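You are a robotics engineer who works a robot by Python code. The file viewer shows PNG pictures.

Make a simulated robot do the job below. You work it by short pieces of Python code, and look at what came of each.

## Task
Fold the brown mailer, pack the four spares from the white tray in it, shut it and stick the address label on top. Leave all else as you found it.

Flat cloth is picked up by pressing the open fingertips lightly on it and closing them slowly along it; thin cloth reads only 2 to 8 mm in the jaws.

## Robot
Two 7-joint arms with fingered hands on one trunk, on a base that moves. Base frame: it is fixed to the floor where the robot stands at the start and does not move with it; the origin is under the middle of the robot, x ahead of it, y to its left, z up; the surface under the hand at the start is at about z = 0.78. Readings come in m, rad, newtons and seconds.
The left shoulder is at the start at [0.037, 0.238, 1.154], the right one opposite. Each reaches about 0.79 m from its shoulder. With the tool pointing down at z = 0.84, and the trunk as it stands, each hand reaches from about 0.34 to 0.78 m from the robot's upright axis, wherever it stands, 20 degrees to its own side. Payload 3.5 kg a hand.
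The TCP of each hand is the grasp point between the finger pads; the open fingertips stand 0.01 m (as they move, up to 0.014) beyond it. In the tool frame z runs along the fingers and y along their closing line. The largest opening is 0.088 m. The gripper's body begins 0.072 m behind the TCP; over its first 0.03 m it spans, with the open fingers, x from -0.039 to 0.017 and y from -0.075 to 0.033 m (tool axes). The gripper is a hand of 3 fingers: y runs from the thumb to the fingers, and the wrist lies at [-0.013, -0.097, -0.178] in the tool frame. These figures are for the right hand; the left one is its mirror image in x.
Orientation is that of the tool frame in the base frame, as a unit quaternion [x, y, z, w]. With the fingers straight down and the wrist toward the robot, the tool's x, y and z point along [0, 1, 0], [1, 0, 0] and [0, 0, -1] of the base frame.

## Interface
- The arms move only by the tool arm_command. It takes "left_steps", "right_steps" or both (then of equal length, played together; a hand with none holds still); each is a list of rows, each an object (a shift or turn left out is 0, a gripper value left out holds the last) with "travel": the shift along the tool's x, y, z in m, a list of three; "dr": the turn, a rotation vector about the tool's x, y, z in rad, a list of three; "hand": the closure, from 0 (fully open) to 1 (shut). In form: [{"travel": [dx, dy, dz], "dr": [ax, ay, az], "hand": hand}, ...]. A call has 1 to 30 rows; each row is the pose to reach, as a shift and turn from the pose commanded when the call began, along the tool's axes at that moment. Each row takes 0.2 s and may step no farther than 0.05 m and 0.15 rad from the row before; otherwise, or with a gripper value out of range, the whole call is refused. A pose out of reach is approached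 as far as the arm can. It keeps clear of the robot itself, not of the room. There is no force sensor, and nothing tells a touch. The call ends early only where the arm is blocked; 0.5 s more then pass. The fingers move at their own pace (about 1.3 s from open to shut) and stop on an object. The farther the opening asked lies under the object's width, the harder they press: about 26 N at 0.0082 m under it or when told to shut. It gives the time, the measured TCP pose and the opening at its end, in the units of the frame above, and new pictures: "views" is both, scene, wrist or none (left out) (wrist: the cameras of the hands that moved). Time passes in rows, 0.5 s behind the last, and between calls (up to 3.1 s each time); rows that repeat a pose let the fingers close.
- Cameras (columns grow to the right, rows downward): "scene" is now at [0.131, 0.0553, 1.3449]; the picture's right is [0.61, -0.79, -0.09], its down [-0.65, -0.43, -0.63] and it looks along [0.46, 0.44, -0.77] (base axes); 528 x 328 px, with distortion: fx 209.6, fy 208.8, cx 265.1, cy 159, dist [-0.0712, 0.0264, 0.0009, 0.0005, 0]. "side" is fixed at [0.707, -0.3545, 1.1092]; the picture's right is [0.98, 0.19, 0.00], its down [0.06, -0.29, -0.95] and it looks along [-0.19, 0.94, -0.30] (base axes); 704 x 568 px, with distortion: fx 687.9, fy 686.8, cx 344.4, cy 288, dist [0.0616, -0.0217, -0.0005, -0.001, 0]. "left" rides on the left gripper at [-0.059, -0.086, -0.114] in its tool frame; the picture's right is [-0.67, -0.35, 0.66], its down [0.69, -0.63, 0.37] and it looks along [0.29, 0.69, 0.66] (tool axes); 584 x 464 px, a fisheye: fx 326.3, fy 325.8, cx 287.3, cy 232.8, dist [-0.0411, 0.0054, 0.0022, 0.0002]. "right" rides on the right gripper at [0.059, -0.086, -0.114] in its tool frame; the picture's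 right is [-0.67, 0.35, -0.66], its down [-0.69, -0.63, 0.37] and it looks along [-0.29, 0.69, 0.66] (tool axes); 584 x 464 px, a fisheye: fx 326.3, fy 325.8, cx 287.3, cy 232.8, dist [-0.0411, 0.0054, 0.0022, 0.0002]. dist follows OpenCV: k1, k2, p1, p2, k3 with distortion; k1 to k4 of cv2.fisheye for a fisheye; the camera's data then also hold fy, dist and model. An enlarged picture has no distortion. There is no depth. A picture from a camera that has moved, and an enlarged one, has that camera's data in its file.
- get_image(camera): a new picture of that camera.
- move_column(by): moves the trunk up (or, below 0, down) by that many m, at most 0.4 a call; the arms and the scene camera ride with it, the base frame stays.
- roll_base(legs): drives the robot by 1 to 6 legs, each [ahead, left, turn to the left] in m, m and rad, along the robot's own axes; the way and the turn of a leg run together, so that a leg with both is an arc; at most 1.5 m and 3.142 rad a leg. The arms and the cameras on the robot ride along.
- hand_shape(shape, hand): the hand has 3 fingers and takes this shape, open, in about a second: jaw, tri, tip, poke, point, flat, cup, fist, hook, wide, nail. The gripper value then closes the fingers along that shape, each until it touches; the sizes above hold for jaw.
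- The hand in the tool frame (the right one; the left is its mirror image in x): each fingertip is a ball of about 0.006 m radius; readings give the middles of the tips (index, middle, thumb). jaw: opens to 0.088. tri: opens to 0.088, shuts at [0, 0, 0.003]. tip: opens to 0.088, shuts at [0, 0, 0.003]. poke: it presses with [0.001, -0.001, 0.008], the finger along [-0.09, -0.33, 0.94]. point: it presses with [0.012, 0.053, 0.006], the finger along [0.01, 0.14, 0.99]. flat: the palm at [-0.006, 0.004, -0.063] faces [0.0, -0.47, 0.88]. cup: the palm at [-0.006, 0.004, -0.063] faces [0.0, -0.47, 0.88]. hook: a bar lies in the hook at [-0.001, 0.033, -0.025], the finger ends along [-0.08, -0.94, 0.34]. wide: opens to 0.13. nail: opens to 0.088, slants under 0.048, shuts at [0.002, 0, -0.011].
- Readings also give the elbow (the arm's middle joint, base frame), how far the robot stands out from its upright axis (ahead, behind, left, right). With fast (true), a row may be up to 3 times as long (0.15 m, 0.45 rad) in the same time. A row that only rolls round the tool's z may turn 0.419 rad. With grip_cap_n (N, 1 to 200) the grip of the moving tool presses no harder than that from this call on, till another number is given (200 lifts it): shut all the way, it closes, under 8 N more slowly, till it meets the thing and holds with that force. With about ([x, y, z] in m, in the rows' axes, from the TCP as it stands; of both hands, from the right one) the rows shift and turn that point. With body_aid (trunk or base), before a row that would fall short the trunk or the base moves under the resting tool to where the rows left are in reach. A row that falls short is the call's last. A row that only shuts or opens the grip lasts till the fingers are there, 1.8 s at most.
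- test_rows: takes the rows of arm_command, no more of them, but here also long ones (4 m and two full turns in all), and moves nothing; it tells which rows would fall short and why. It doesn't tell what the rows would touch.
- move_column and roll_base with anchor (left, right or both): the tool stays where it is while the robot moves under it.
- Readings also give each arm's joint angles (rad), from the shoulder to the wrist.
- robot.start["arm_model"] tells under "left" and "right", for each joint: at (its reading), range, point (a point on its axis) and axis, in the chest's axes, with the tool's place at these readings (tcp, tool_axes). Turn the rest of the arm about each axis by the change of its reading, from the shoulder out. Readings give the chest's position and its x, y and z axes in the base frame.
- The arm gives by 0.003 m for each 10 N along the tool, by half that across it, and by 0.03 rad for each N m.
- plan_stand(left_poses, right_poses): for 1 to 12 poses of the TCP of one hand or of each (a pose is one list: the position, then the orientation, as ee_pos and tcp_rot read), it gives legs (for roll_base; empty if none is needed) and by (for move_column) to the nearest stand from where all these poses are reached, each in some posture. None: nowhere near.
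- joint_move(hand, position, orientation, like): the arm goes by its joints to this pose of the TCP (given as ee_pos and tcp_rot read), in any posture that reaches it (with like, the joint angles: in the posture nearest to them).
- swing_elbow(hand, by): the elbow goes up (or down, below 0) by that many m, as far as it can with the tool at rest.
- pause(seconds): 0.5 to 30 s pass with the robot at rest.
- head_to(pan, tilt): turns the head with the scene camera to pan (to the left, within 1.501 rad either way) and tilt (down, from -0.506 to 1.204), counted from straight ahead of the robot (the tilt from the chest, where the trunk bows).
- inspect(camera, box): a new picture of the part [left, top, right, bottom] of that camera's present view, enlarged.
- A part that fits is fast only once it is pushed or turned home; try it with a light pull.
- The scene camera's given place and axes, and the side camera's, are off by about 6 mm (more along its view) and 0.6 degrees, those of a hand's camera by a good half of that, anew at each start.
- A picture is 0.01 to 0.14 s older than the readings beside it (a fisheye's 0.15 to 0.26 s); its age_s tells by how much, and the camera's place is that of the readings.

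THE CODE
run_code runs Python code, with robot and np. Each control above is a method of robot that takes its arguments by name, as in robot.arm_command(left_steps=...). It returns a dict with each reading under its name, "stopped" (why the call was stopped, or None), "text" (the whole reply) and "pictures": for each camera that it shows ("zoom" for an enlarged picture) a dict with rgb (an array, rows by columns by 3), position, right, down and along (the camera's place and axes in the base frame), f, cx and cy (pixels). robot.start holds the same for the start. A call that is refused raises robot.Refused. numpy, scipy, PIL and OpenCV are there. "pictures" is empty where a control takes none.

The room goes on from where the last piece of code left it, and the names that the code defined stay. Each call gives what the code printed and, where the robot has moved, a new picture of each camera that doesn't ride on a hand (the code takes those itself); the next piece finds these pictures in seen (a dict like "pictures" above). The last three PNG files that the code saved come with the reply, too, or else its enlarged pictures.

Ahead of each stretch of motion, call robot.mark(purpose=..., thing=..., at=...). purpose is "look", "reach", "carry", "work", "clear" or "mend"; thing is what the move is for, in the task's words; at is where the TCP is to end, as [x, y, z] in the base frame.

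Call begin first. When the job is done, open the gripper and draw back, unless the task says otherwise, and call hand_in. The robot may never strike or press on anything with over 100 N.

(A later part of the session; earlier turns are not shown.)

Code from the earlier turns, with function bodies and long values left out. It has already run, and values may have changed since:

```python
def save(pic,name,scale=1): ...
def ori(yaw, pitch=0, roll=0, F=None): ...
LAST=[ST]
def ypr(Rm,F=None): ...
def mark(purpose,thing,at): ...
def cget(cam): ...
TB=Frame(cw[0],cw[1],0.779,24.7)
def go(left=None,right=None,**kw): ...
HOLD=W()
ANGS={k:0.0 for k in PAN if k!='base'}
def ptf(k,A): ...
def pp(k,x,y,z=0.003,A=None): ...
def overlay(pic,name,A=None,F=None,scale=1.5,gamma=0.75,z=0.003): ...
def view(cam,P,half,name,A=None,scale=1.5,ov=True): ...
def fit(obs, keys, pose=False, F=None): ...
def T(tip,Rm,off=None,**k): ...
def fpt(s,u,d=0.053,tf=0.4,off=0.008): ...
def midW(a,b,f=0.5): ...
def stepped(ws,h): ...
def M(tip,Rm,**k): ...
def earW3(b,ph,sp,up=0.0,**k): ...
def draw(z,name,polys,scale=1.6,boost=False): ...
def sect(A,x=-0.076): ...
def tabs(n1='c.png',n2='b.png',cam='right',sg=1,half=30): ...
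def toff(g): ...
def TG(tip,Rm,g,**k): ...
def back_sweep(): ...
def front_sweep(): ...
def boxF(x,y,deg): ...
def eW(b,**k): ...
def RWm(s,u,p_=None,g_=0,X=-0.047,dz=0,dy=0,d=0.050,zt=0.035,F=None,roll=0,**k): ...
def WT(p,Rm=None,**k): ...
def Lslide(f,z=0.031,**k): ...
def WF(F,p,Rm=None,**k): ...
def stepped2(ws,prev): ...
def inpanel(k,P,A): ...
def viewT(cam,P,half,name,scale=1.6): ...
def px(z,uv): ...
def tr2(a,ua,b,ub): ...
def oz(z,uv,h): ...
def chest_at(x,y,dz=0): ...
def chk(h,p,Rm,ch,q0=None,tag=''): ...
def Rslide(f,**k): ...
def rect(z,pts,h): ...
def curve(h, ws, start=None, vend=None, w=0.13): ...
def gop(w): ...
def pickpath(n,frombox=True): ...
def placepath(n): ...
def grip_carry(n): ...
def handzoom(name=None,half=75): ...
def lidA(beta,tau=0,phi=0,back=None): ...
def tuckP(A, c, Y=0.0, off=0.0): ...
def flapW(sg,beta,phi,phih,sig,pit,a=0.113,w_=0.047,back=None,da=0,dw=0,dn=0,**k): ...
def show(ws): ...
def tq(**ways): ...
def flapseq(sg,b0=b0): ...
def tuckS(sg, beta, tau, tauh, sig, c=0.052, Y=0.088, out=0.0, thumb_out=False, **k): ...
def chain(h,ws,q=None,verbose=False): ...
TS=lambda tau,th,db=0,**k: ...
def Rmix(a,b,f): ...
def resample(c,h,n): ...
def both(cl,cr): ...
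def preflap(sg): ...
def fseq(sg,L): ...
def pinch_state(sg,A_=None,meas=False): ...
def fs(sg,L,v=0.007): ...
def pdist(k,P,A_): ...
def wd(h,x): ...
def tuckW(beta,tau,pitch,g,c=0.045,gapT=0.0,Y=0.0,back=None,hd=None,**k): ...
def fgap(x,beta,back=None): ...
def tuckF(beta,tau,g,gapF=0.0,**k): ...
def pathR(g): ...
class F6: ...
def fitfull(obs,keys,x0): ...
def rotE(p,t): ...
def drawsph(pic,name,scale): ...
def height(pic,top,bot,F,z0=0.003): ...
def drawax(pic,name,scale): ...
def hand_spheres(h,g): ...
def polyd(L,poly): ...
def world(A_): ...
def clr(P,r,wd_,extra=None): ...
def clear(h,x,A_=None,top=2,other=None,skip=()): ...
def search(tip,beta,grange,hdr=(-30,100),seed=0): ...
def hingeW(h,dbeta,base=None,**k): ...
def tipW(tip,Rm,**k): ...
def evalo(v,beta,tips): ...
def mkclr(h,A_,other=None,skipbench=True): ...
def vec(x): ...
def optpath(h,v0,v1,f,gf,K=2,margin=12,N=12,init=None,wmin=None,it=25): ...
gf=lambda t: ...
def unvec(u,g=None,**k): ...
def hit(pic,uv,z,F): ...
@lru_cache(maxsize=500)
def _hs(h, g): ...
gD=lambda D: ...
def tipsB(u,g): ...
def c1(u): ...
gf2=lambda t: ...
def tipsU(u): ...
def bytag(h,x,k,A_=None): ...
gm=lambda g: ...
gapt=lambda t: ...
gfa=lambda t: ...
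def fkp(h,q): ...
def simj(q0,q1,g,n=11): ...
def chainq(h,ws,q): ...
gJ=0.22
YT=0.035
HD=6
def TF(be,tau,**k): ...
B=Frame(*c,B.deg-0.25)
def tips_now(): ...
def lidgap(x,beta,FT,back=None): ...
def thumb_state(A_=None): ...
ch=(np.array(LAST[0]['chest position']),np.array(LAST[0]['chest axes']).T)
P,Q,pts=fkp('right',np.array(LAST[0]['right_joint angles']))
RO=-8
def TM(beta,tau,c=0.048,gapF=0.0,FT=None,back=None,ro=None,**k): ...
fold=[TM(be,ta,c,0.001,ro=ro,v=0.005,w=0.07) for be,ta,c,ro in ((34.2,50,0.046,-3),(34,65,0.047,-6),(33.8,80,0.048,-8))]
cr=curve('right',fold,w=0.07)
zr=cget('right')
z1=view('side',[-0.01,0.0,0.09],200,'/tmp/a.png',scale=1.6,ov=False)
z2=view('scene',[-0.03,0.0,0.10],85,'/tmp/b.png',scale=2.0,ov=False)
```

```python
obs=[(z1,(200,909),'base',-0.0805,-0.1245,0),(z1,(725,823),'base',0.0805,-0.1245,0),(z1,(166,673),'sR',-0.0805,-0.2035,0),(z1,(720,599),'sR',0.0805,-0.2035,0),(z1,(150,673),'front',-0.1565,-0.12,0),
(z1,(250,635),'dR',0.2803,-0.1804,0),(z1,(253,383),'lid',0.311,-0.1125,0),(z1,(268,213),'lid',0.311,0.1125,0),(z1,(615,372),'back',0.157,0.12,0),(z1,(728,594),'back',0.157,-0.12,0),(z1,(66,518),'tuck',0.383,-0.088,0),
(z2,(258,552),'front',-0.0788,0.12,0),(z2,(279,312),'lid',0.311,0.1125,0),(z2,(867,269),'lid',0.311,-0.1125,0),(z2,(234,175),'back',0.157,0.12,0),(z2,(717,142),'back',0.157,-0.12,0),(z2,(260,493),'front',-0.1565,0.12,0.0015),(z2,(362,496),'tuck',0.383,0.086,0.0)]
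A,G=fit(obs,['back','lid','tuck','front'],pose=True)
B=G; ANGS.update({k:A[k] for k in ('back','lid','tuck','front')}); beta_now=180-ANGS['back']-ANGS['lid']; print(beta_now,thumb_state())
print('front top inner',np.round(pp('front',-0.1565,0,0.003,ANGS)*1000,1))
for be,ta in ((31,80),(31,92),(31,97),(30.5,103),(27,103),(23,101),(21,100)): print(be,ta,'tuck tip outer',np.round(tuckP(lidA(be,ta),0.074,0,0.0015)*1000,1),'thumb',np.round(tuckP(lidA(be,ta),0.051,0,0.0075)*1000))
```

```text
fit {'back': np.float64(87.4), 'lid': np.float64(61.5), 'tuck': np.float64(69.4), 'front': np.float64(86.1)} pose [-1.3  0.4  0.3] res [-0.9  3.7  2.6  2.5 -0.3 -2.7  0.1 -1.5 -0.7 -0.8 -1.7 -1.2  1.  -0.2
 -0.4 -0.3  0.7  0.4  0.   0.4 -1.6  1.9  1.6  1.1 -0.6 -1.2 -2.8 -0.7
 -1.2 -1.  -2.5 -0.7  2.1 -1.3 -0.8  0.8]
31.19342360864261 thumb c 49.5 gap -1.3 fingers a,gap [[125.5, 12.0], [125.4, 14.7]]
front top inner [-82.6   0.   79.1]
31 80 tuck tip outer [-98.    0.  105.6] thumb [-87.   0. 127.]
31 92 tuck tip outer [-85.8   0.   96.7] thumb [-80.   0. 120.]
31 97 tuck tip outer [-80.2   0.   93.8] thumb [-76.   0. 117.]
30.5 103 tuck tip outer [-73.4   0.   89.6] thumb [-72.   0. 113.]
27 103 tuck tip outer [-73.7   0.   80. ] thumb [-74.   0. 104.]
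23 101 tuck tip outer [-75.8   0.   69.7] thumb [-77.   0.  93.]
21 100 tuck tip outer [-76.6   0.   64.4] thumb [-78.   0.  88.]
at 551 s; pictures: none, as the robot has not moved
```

```python
def TM(beta,tau,c=0.0495,gapF=0.0,FT=None,back=None,ro=None,**k):
    FT=tips_now() if FT is None else FT; P=tuckP(lidA(beta,tau,90,back),c,YT,off=0.0064); ro=RO if ro is None else ro
    mk=lambda p_:T(P,ori(HD,p_,ro),off=FT[2],**k)
    best=min(np.arange(-15,55,0.25),key=lambda p_:abs(lidgap(mk(p_),beta,FT,back)[0]-gapF)); return mk(best)
fold=[TM(be,ta,gapF=gf_,v=0.005,w=0.07) for be,ta,gf_ in ((31.2,80,0.008),(31.2,92,0.005),(31,103,0.003))]
cr=curve('right',fold,w=0.07); t_=tq(right=cr); print(len(cr),[float(ypr(x['R'])[1]) for x in fold],chain('right',fold),t_); assert t_.startswith('every')
mark('work','tuck flap of the mailer lid',B.b(cr[-1]['p']))
r=go(left=[HOLD],right=cr)
ANGS.update(lidA(31,103,88)); print(thumb_state())
z1=view('side',[-0.02,0.0,0.10],170,'/tmp/a.png',scale=1.6)
zr=cget('right'); zr['scale']=1.8; overlay(zr,'/tmp/c.png',scale=1.8,gamma=0.6)
```

```text
7 [19.0, 18.0, 16.0] [(0, 0.05, 4), (0, 0.09, 4), (0, 0.13, 4)] every row is in reach
left B [95.7 40.4 69.2] ypr [-86.1   1.8  -1.9] err [-1.3 -0.2  1.4] [ 0.2 -0.1  0.2] gap 0.0 q [ 1.87  0.26 -2.24  1.   -0.03  0.63  1.62]
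    tipsB [[90.0, 40.9, 67.2], [105.0, 40.2, 67.5], [98.5, 37.2, 68.8]] tool [[-5.6, -0.9, 2.2], [9.3, 0.8, 1.4], [2.6, 3.4, 0.4]]
right B [-32.8  41.  129.6] ypr [ 6.  15.7 -8. ] err [-1.2 -1.  -0.5] [-0.   0.3 -0. ] gap 0.0655 q [ 1.25  0.83 -1.38  2.39  0.97 -2.07  2.23]
    tipsB [[5.6, 51.3, 136.6], [7.2, 37.2, 138.9], [-71.1, 34.9, 116.9]] tool [[5.2, 39.9, 3.1], [-9.2, 40.1, 2.8], [-0.2, -40.8, 1.9]]
thumb c 48.6 gap -0.0 fingers a,gap [[95.2, 1.8], [95.0, 4.6]]
at 553 s; pictures: scene, side, a.png, c.png
```

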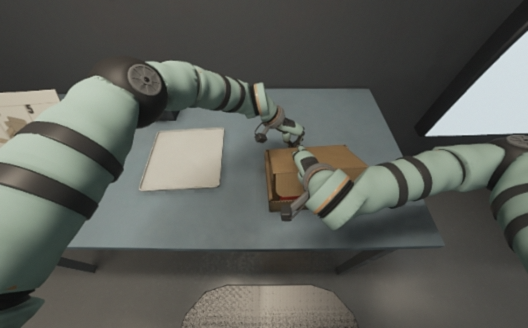

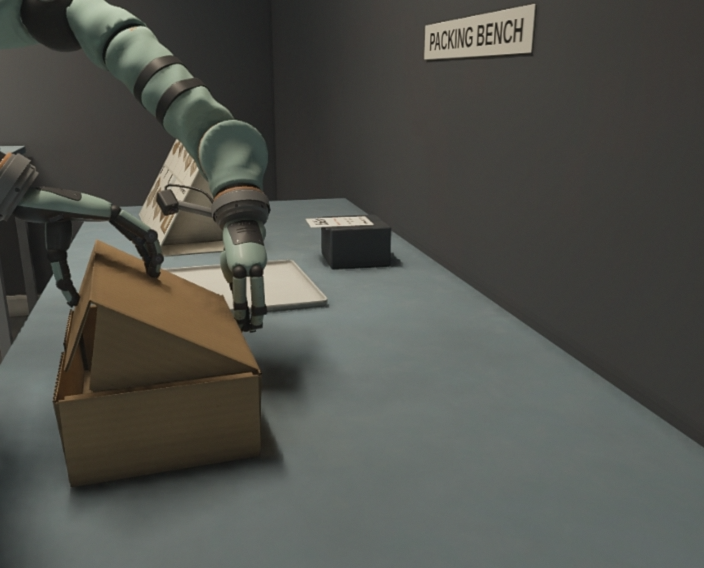

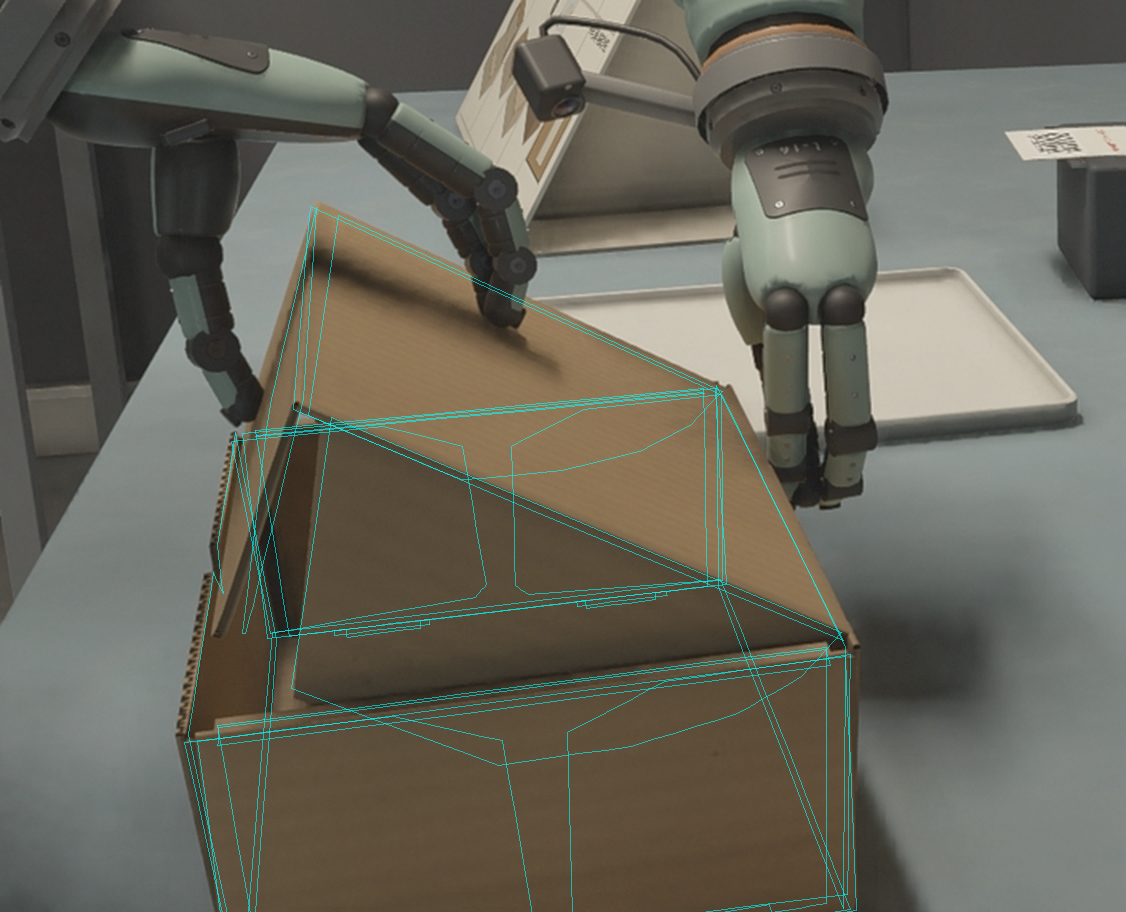

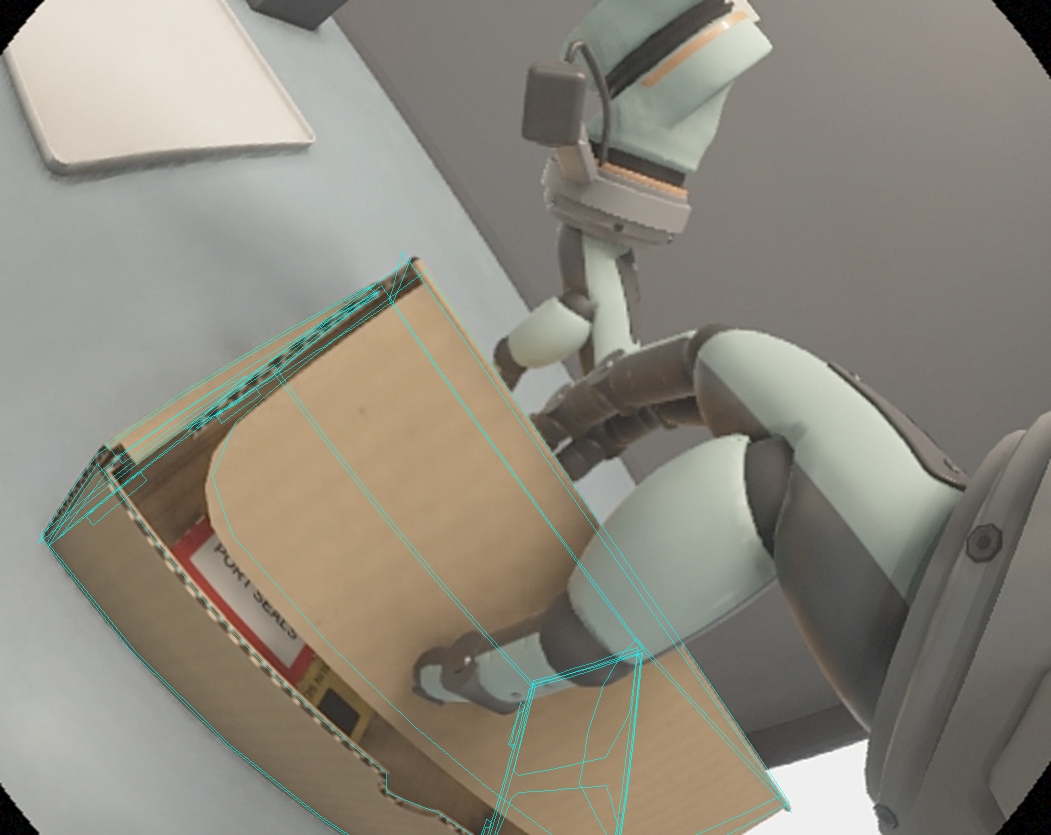

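```python
fold=[TM(be,ta,c=0.049,gapF=gf_,v=0.004,w=0.06) for be,ta,gf_ in ((28.5,104.5,0.0005),(25.5,104,0.0),(22,102,0.0))]
cr=curve('right',fold,w=0.07); t_=tq(right=cr); print(len(cr),[float(ypr(x['R'])[1]) for x in fold],chain('right',fold),t_); assert t_.startswith('every')
print(clear('right',dict(fold[-1],g=gJ),lidA(22,102,88),top=4))
mark('work','lid and tuck flap of the mailer',B.b(cr[-1]['p']))
r=go(left=[HOLD],right=cr)
ANGS.update(lidA(22,98,88)); print(thumb_state())
z1=view('side',[-0.02,0.0,0.09],170,'/tmp/a.png',scale=1.6)
zr=cget('right'); zr['scale']=1.8; overlay(zr,'/tmp/c.png',scale=1.8,gamma=0.6)
```

```text
6 [16.8, 19.5, 23.0] [(0, 0.14, 4), (0, 0.13, 4), (0, 0.12, 4)] every row is in reach
[(-2, 'tuck', 'thumb'), (0, 'lid', 'finger'), (8, 'front', 'thumb'), (53, 'dL', 'finger')]
left B [95.7 40.6 69.2] ypr [-86.1   1.8  -1.9] err [-1.3  0.1  1.4] [ 0.2 -0.1  0.2] gap 0.0 q [ 1.87  0.26 -2.24  1.   -0.03  0.63  1.62]
    tipsB [[90.0, 41.1, 67.2], [105.0, 40.4, 67.5], [98.6, 37.4, 68.8]] tool [[-5.6, -0.9, 2.2], [9.3, 0.8, 1.4], [2.6, 3.4, 0.4]]
right B [-40.3  40.4 108.6] ypr [ 6.  22.7 -7.9] err [-1.7 -1.  -1. ] [ 0.   0.3 -0. ] gap 0.0713 q [ 1.16  0.82 -1.48  2.4   0.7  -2.08  2.26]
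    tipsB [[-2.7, 50.7, 121.2], [-1.6, 37.1, 122.7], [-76.8, 34.4, 90.0]] tool [[4.5, 40.6, 2.5], [-9.2, 40.1, 2.8], [0.4, -41.4, 3.0]]
thumb c 51.9 gap -3.0 fingers a,gap [[94.5, -0.8], [94.0, 0.9]]
at 555 s; pictures: scene, side, a.png, c.png
```

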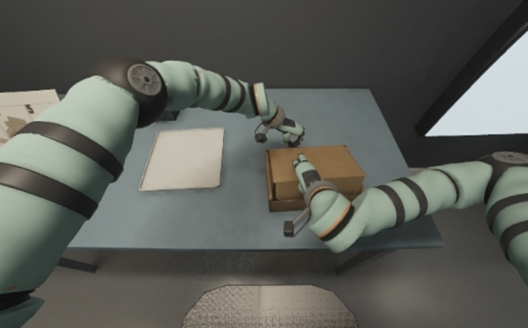

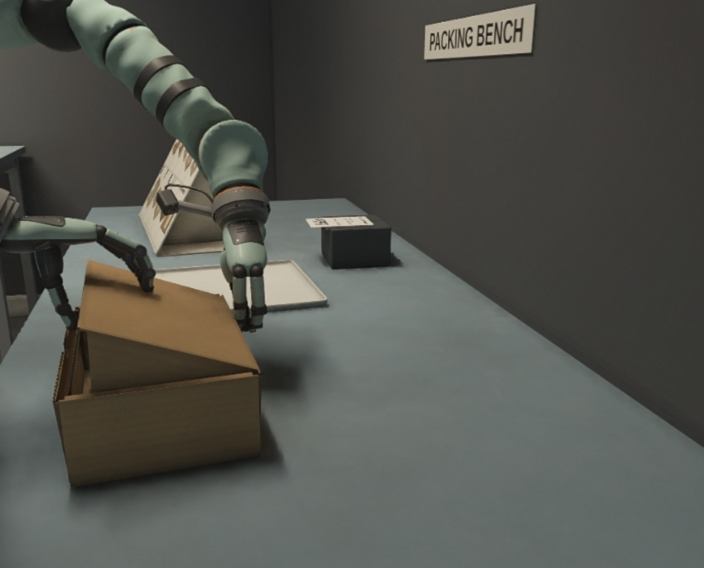

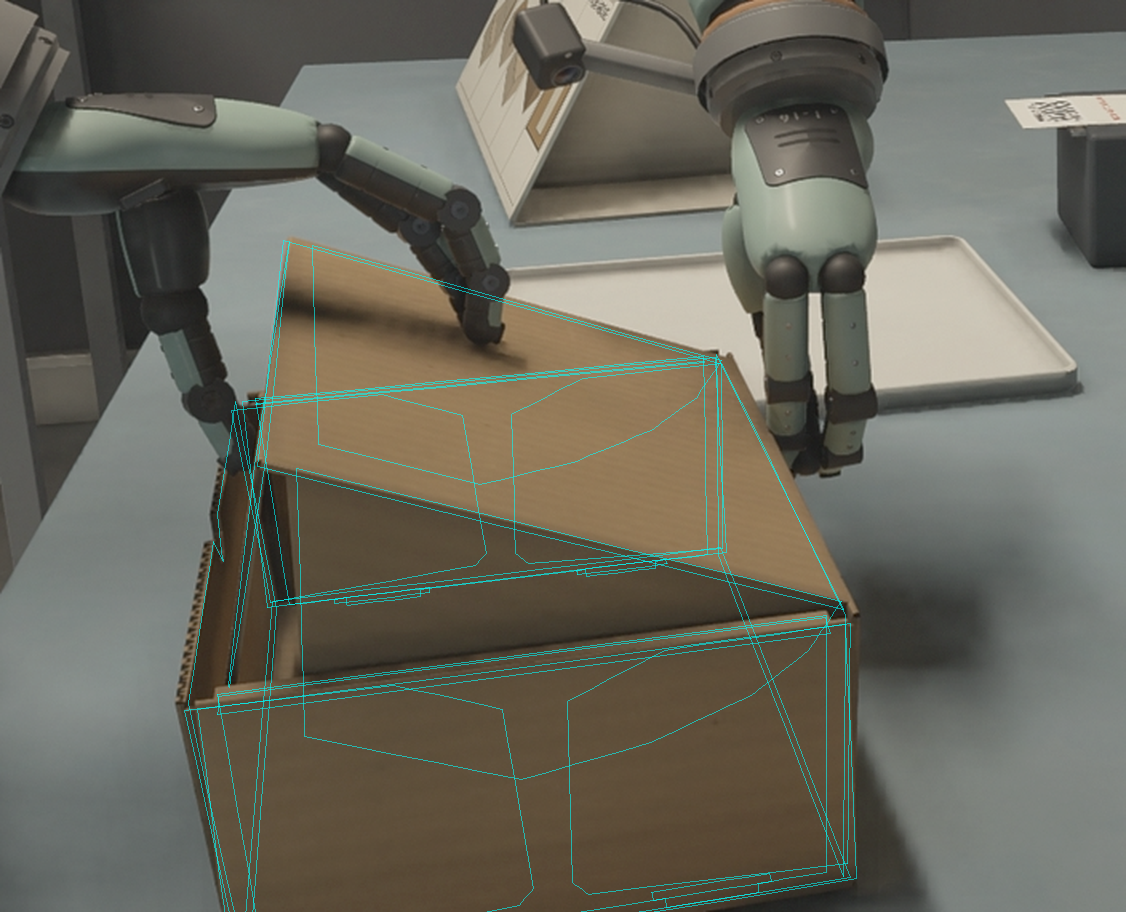

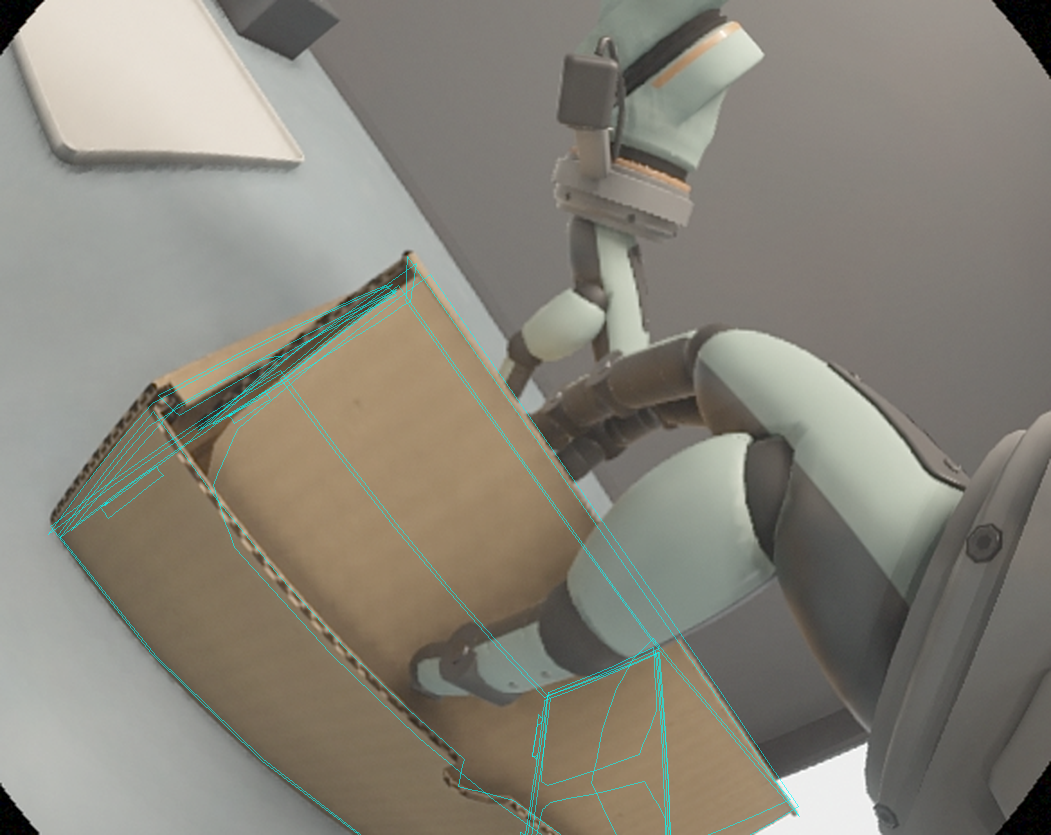

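```python
def LM(beta,a,pitch,ro,gapF=0.0,FT=None,Y=0.051,back=None,**k):
    FT=tips_now() if FT is None else FT; A_=lidA(beta,90,90,back); Rm=ori(HD,pitch,ro)
    x=T(pp('lid',0.157+a,Y,-0.006,A_),Rm,off=FT[0],**k); gp=lidgap(x,beta,FT,back)[0]; n=-ptf('lid',A_)[0][:,2]
    x['p']=x['p']+B.R@n*(gapF-gp); return x
ws=[LM(22,0.106,19,-6,0.0,v=0.007),LM(20,0.119,14,-3,0.0,v=0.008),LM(12,0.121,12,-1,0.0,v=0.007),LM(4,0.121,10,0,0.0005,v=0.006),LM(0,0.121,9,0,0.0008,v=0.003)]
cr=curve('right',ws,w=0.07); t_=tq(right=cr); print(len(cr),chain('right',ws),t_); assert t_.startswith('every')
for x in cr: print(np.round(B.b(x['p']+tips_now()@x['R'].T)*1000).astype(int).tolist(),bytag('right',dict(x,g=gJ),'front')['thumb'])
mark('work','lid of the mailer',B.b(cr[-1]['p']))
r=go(left=[HOLD],right=cr)
ANGS.update(lidA(0,88,90))
z1=view('side',[-0.01,0.0,0.06],190,'/tmp/a.png',scale=1.6)
z1b=view('side',[-0.01,0.0,0.06],190,'/tmp/b.png',scale=1.6,ov=False)
zr=cget('right'); zr['scale']=1.8; save({'rgb':(255*(zr['rgb']/255.)**0.75).astype(np.uint8)},'/tmp/c.png',1.8)
```

```text
12 [(0, 0.08, 4), (0, 0.04, 4), (0, 0.04, 4), (0, 0.06, 4), (0, 0.08, 4)] every row is in reach
[[-6, 51, 124], [-5, 38, 126], [-81, 36, 95]] 10
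[[-12, 51, 126], [-11, 37, 127], [-88, 36, 99]] 14
[[-19, 51, 127], [-18, 37, 128], [-96, 37, 103]] 20
[[-26, 51, 128], [-25, 37, 128], [-104, 37, 107]] 27
[[-30, 51, 125], [-29, 37, 125], [-109, 38, 105]] 29
[[-33, 51, 117], [-32, 37, 117], [-112, 38, 99]] 27
[[-35, 51, 110], [-34, 37, 110], [-114, 38, 93]] 25
[[-36, 51, 104], [-35, 37, 104], [-116, 38, 88]] 25
[[-37, 51, 98], [-36, 37, 98], [-117, 38, 83]] 25
[[-38, 51, 94], [-37, 37, 94], [-118, 38, 80]] 26
[[-38, 51, 91], [-37, 37, 90], [-118, 38, 77]] 26
[[-39, 51, 88], [-38, 37, 88], [-119, 38, 75]] 27
left B [95.2 40.6 69.2] ypr [-86.2   1.8  -2. ] err [-1.8 -0.   1.4] [ 0.2 -0.   0.1] gap 0.0 q [ 1.88  0.26 -2.24  1.   -0.03  0.62  1.62]
    tipsB [[89.5, 41.0, 67.2], [104.5, 40.3, 67.5], [98.1, 37.3, 68.8]] tool [[-5.6, -0.9, 2.2], [9.3, 0.8, 1.4], [2.6, 3.4, 0.4]]
right B [-77.8  41.6  86.4] ypr [5.8 9.4 0. ] err [ 0.6 -0.7  2. ] [ 0.1 -0.4 -0.2] gap 0.0683 q [ 1.11  0.87 -1.41  2.45  0.86 -1.94  2.26]
    tipsB [[-39.7, 50.1, 89.4], [-37.1, 36.5, 90.2], [-117.2, 37.5, 77.0]] tool [[4.6, 38.7, 3.4], [-9.2, 40.1, 2.8], [-0.1, -40.6, 2.8]]
at 558 s; pictures: scene, side, a.png, b.png, c.png
```

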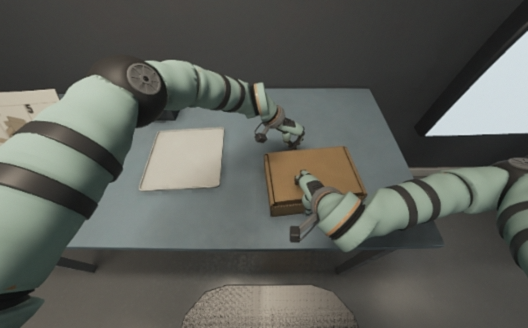

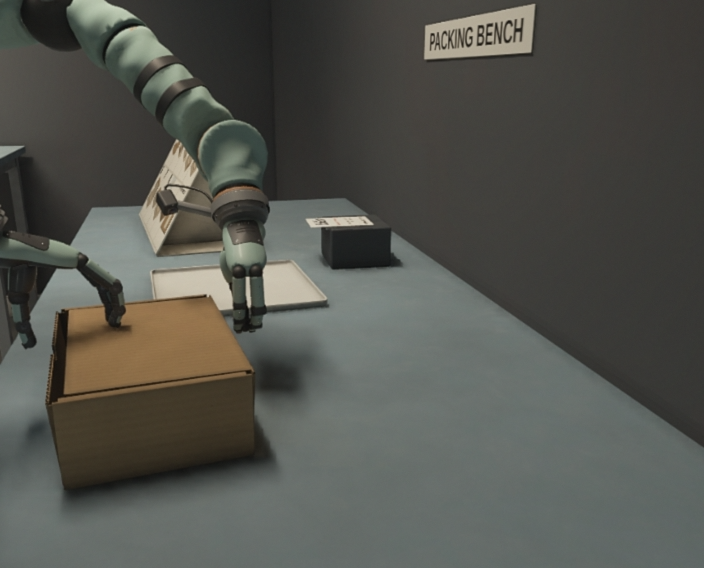

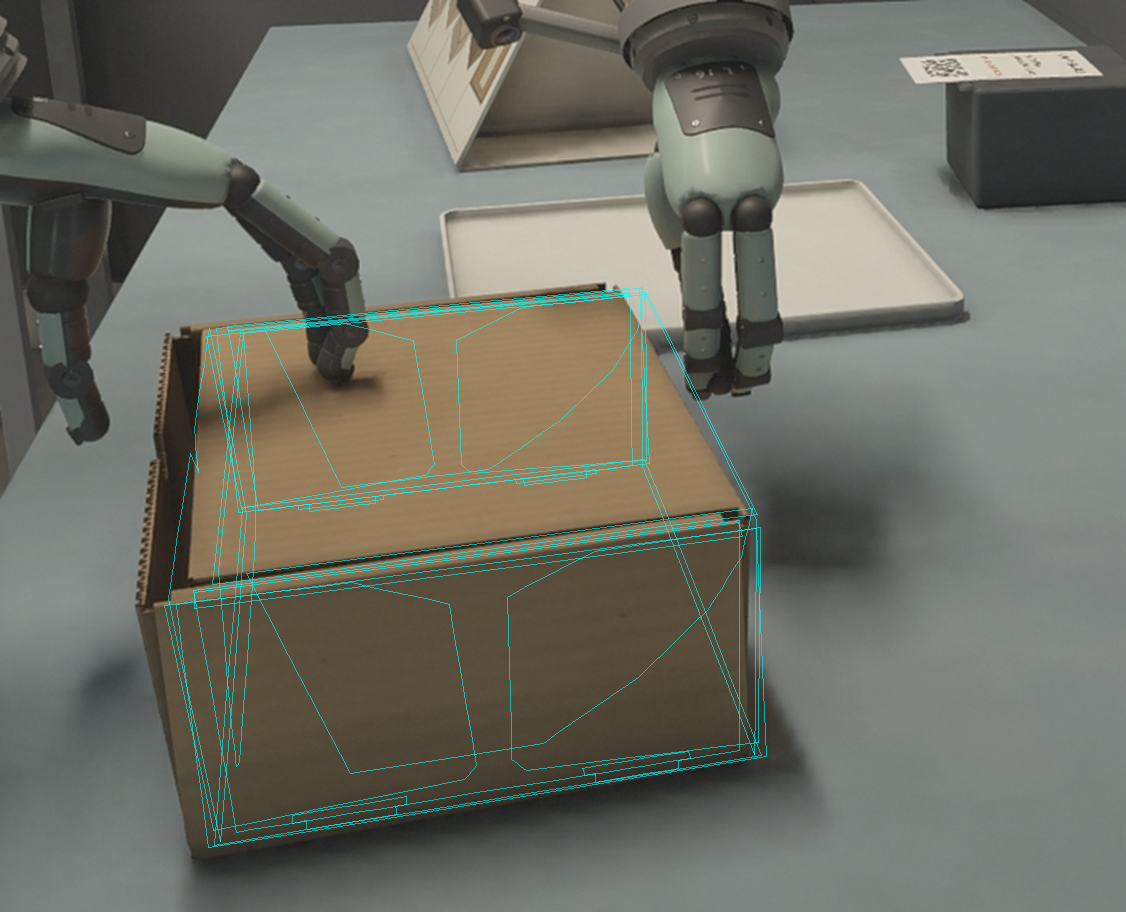

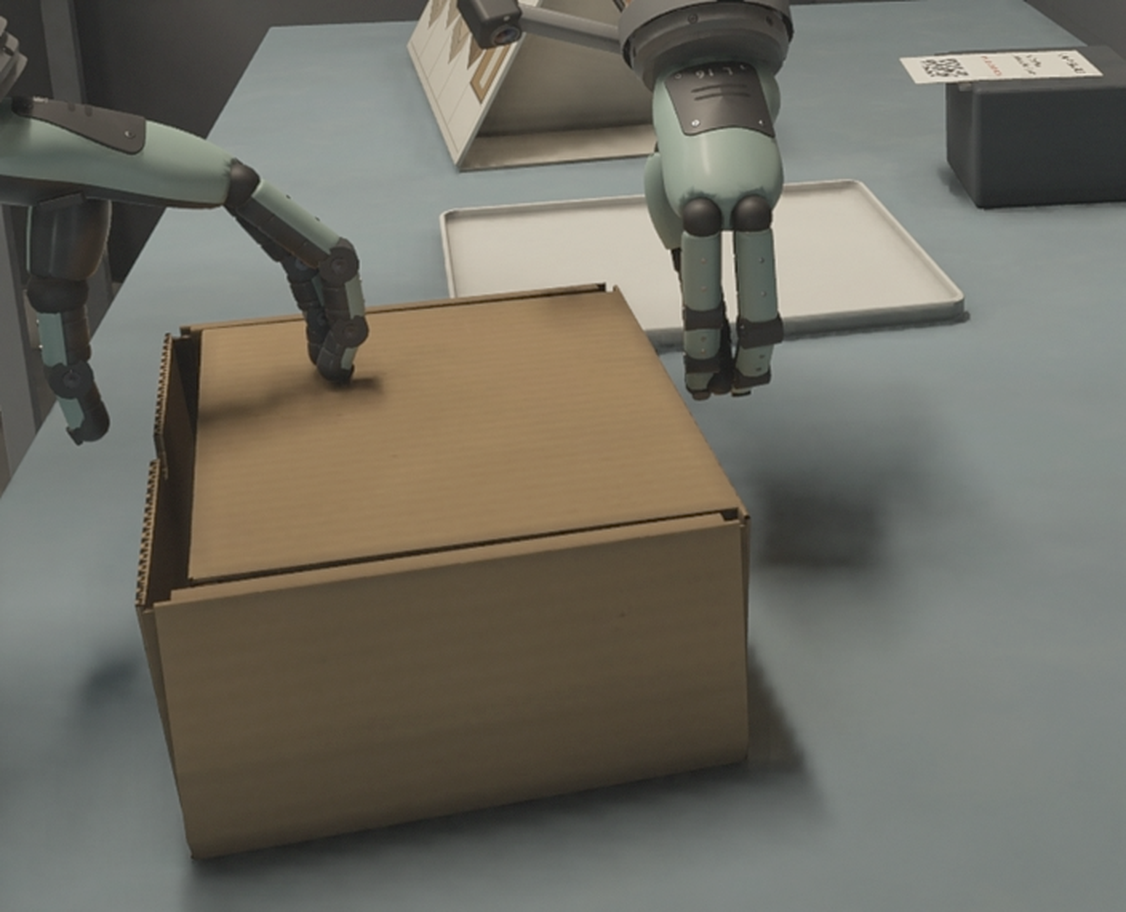

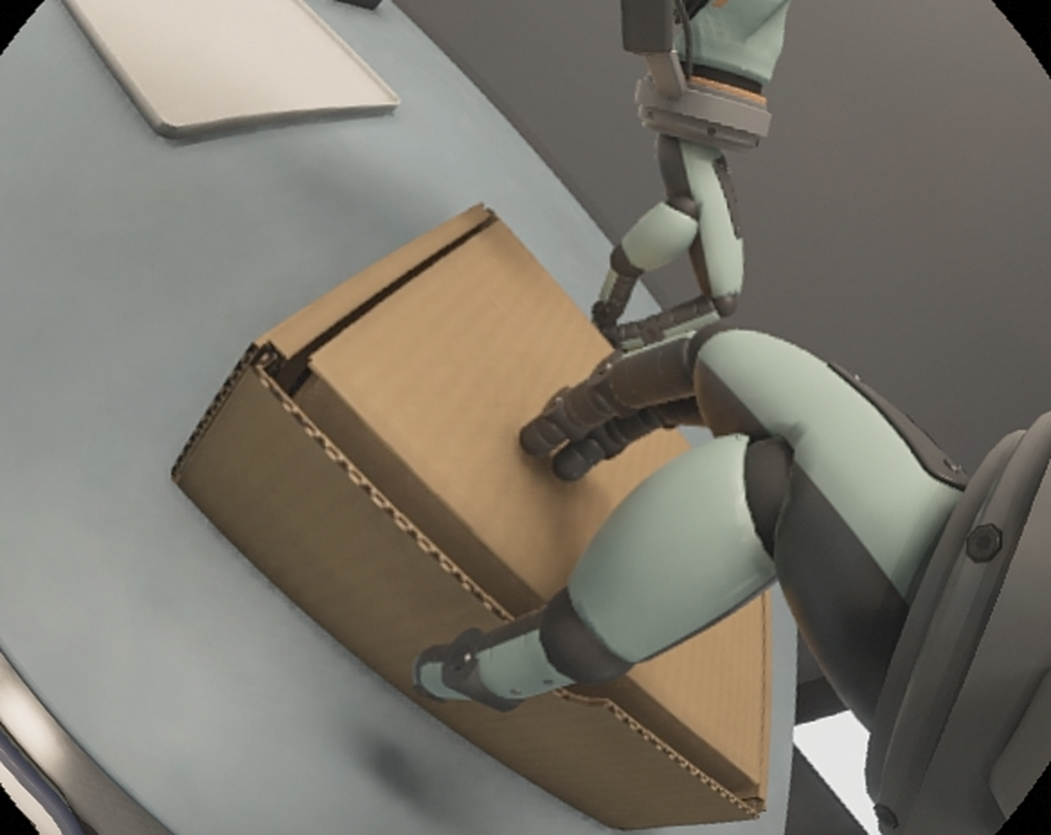

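```python
z2=view('scene',[-0.01,0.0,0.06],75,'/tmp/b.png',scale=2.0,ov=False)
z5=view('side',[-0.075,-0.10,0.075],60,'/tmp/a.png',scale=1.4,ov=False)
obs=[(z1b,(191,857),'base',-0.0805,-0.1245,0),(z1b,(747,759),'base',0.0805,-0.1245,0),(z1b,(155,604),'sR',-0.0805,-0.2035,0),(z1b,(739,524),'sR',0.0805,-0.2035,0),(z1b,(136,606),'front',-0.1565,-0.12,0),(z1b,(165,334),'front',-0.1565,0.12,0),
(z1b,(188,579),'lid',0.311,-0.1125,0),(z1b,(202,331),'lid',0.311,0.1125,0),(z1b,(616,286),'back',0.157,0.12,0),(z1b,(748,515),'back',0.157,-0.12,0),(z1b,(181,328),'sL',-0.0805,0.2035,0),(z1b,(604,284),'sL',0.0805,0.2035,0)]
zr['scale']=1.8
obs+=[(zr,(309,357),'lid',0.311,0.1125,0),(zr,(174,479),'front',-0.0788,0.12,0),(zr,(255,366),'front',-0.1565,0.12,0),(zr,(759,786),'lid',0.311,-0.1125,0),(zr,(482,204),'sL',0.0805,0.2035,0)]
A,G=fit(obs,['back','lid','front'],pose=True); print('beta',180-A['back']-A['lid'])
overlay(z1b,'/tmp/c.png',A,F=G,scale=1.6,z=0.0)
```

```text
fit {'back': np.float64(87.6), 'lid': np.float64(92.3), 'front': np.float64(86.3)} pose [-8.7  0.8  1.7] res [-0.9  3.9  1.6  1.8 -0.8 -0.9  0.3 -2.8  0.6 -0.   1.5 -0.   0.6  0.
  1.2 -0.6 -0.   0.2 -1.1  1.5 -0.4 -3.6  1.3 -3.1 -0.9  0.5  1.1  3.2
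 -2.8 -0.3  0.7 -0.6  0.8 -2.5]
beta 0.09862432444528224
at 558 s; pictures: b.png, a.png, c.png
```

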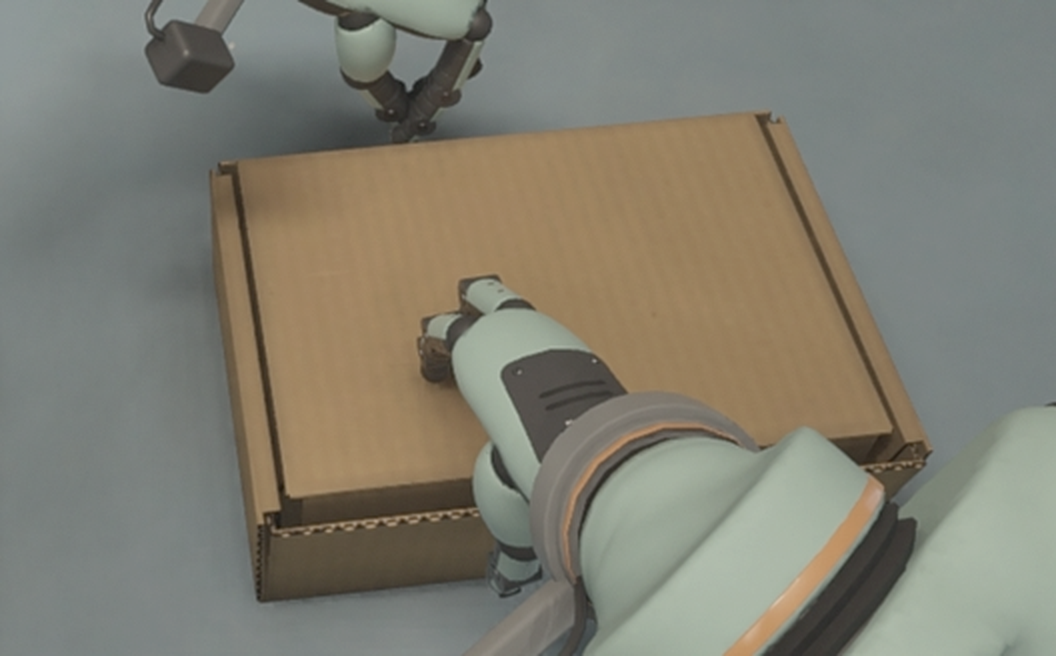

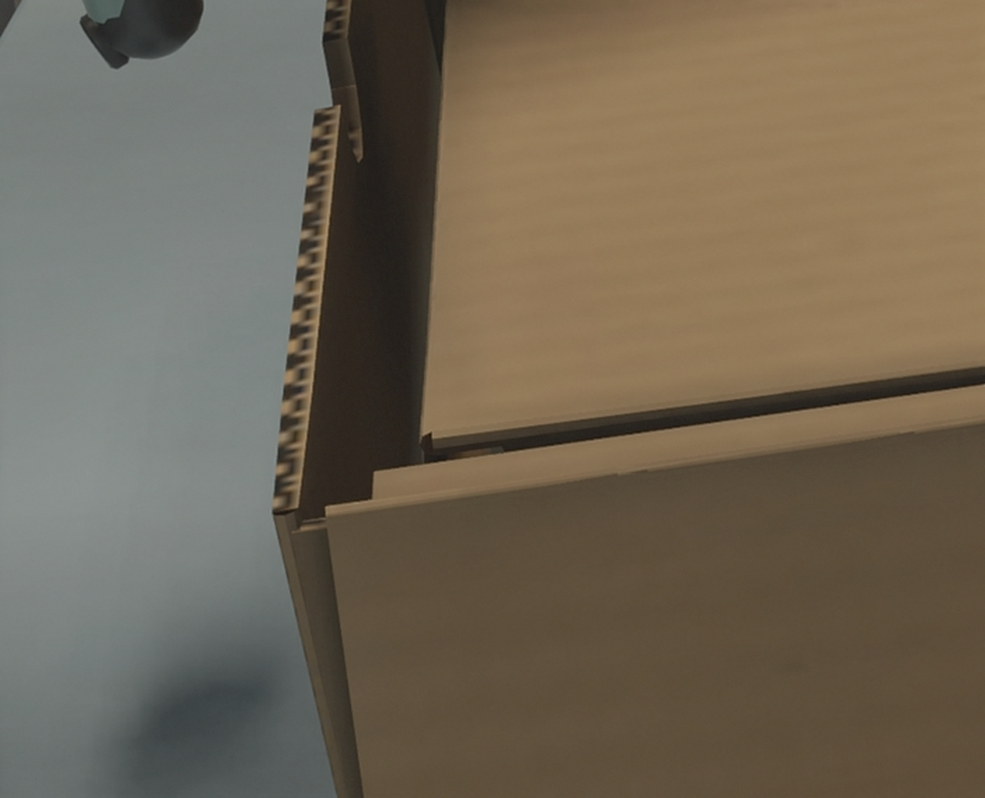

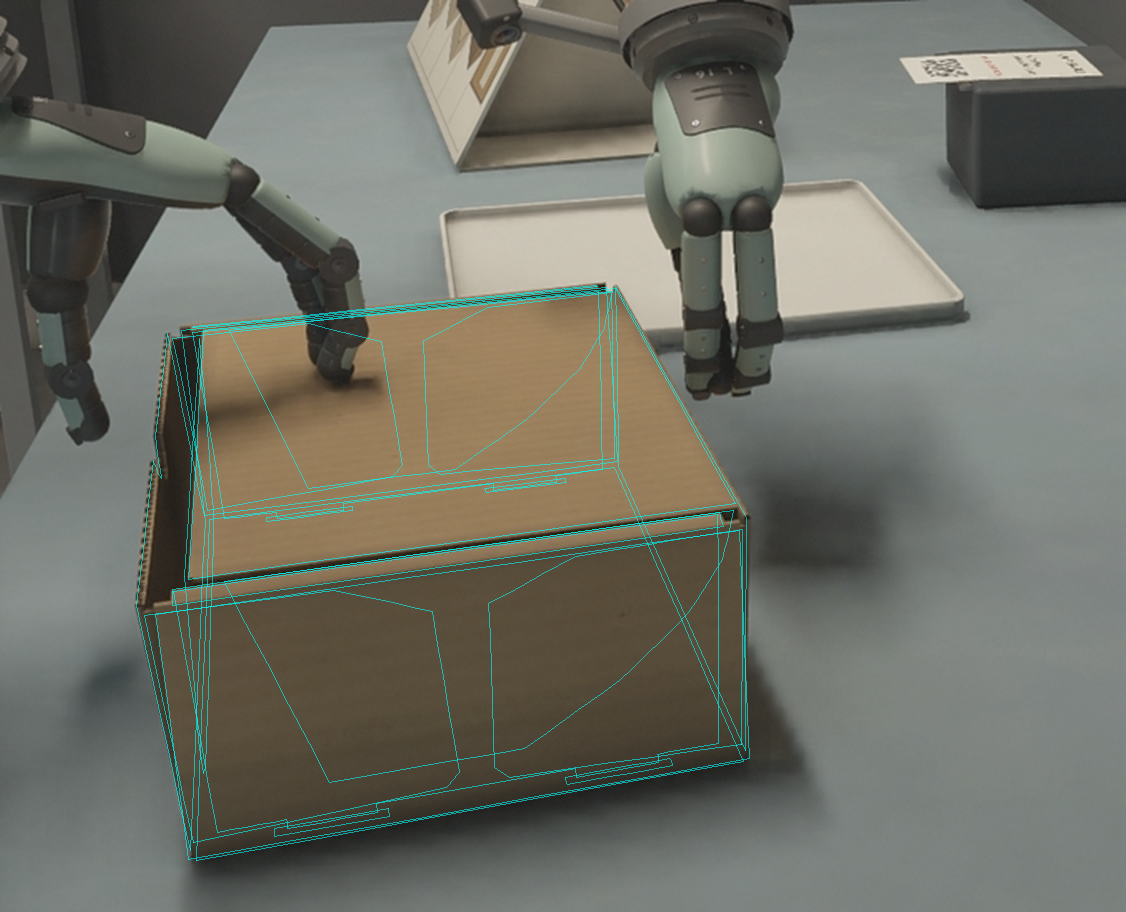

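```python
B=G; ANGS.update({k:A[k] for k in ('back','lid','front')}); ANGS.update(tuck=88,dL=90,dR=90)
print(TB.b(B.o),B.deg-TB.deg)
za=viewT('side',[0.50,0.878,0.06],55,'/tmp/a.png',1.5)
zb=viewT('side',[0.25,1.05,0.10],60,'/tmp/b.png',1.5)
zc=viewT('right',[0.50,0.878,0.06],50,'/tmp/c.png',1.5)
```

```text
[0.17925023 0.34156919 0.        ] 5.963212418587485
at 558 s; pictures: a.png, b.png, c.png
```

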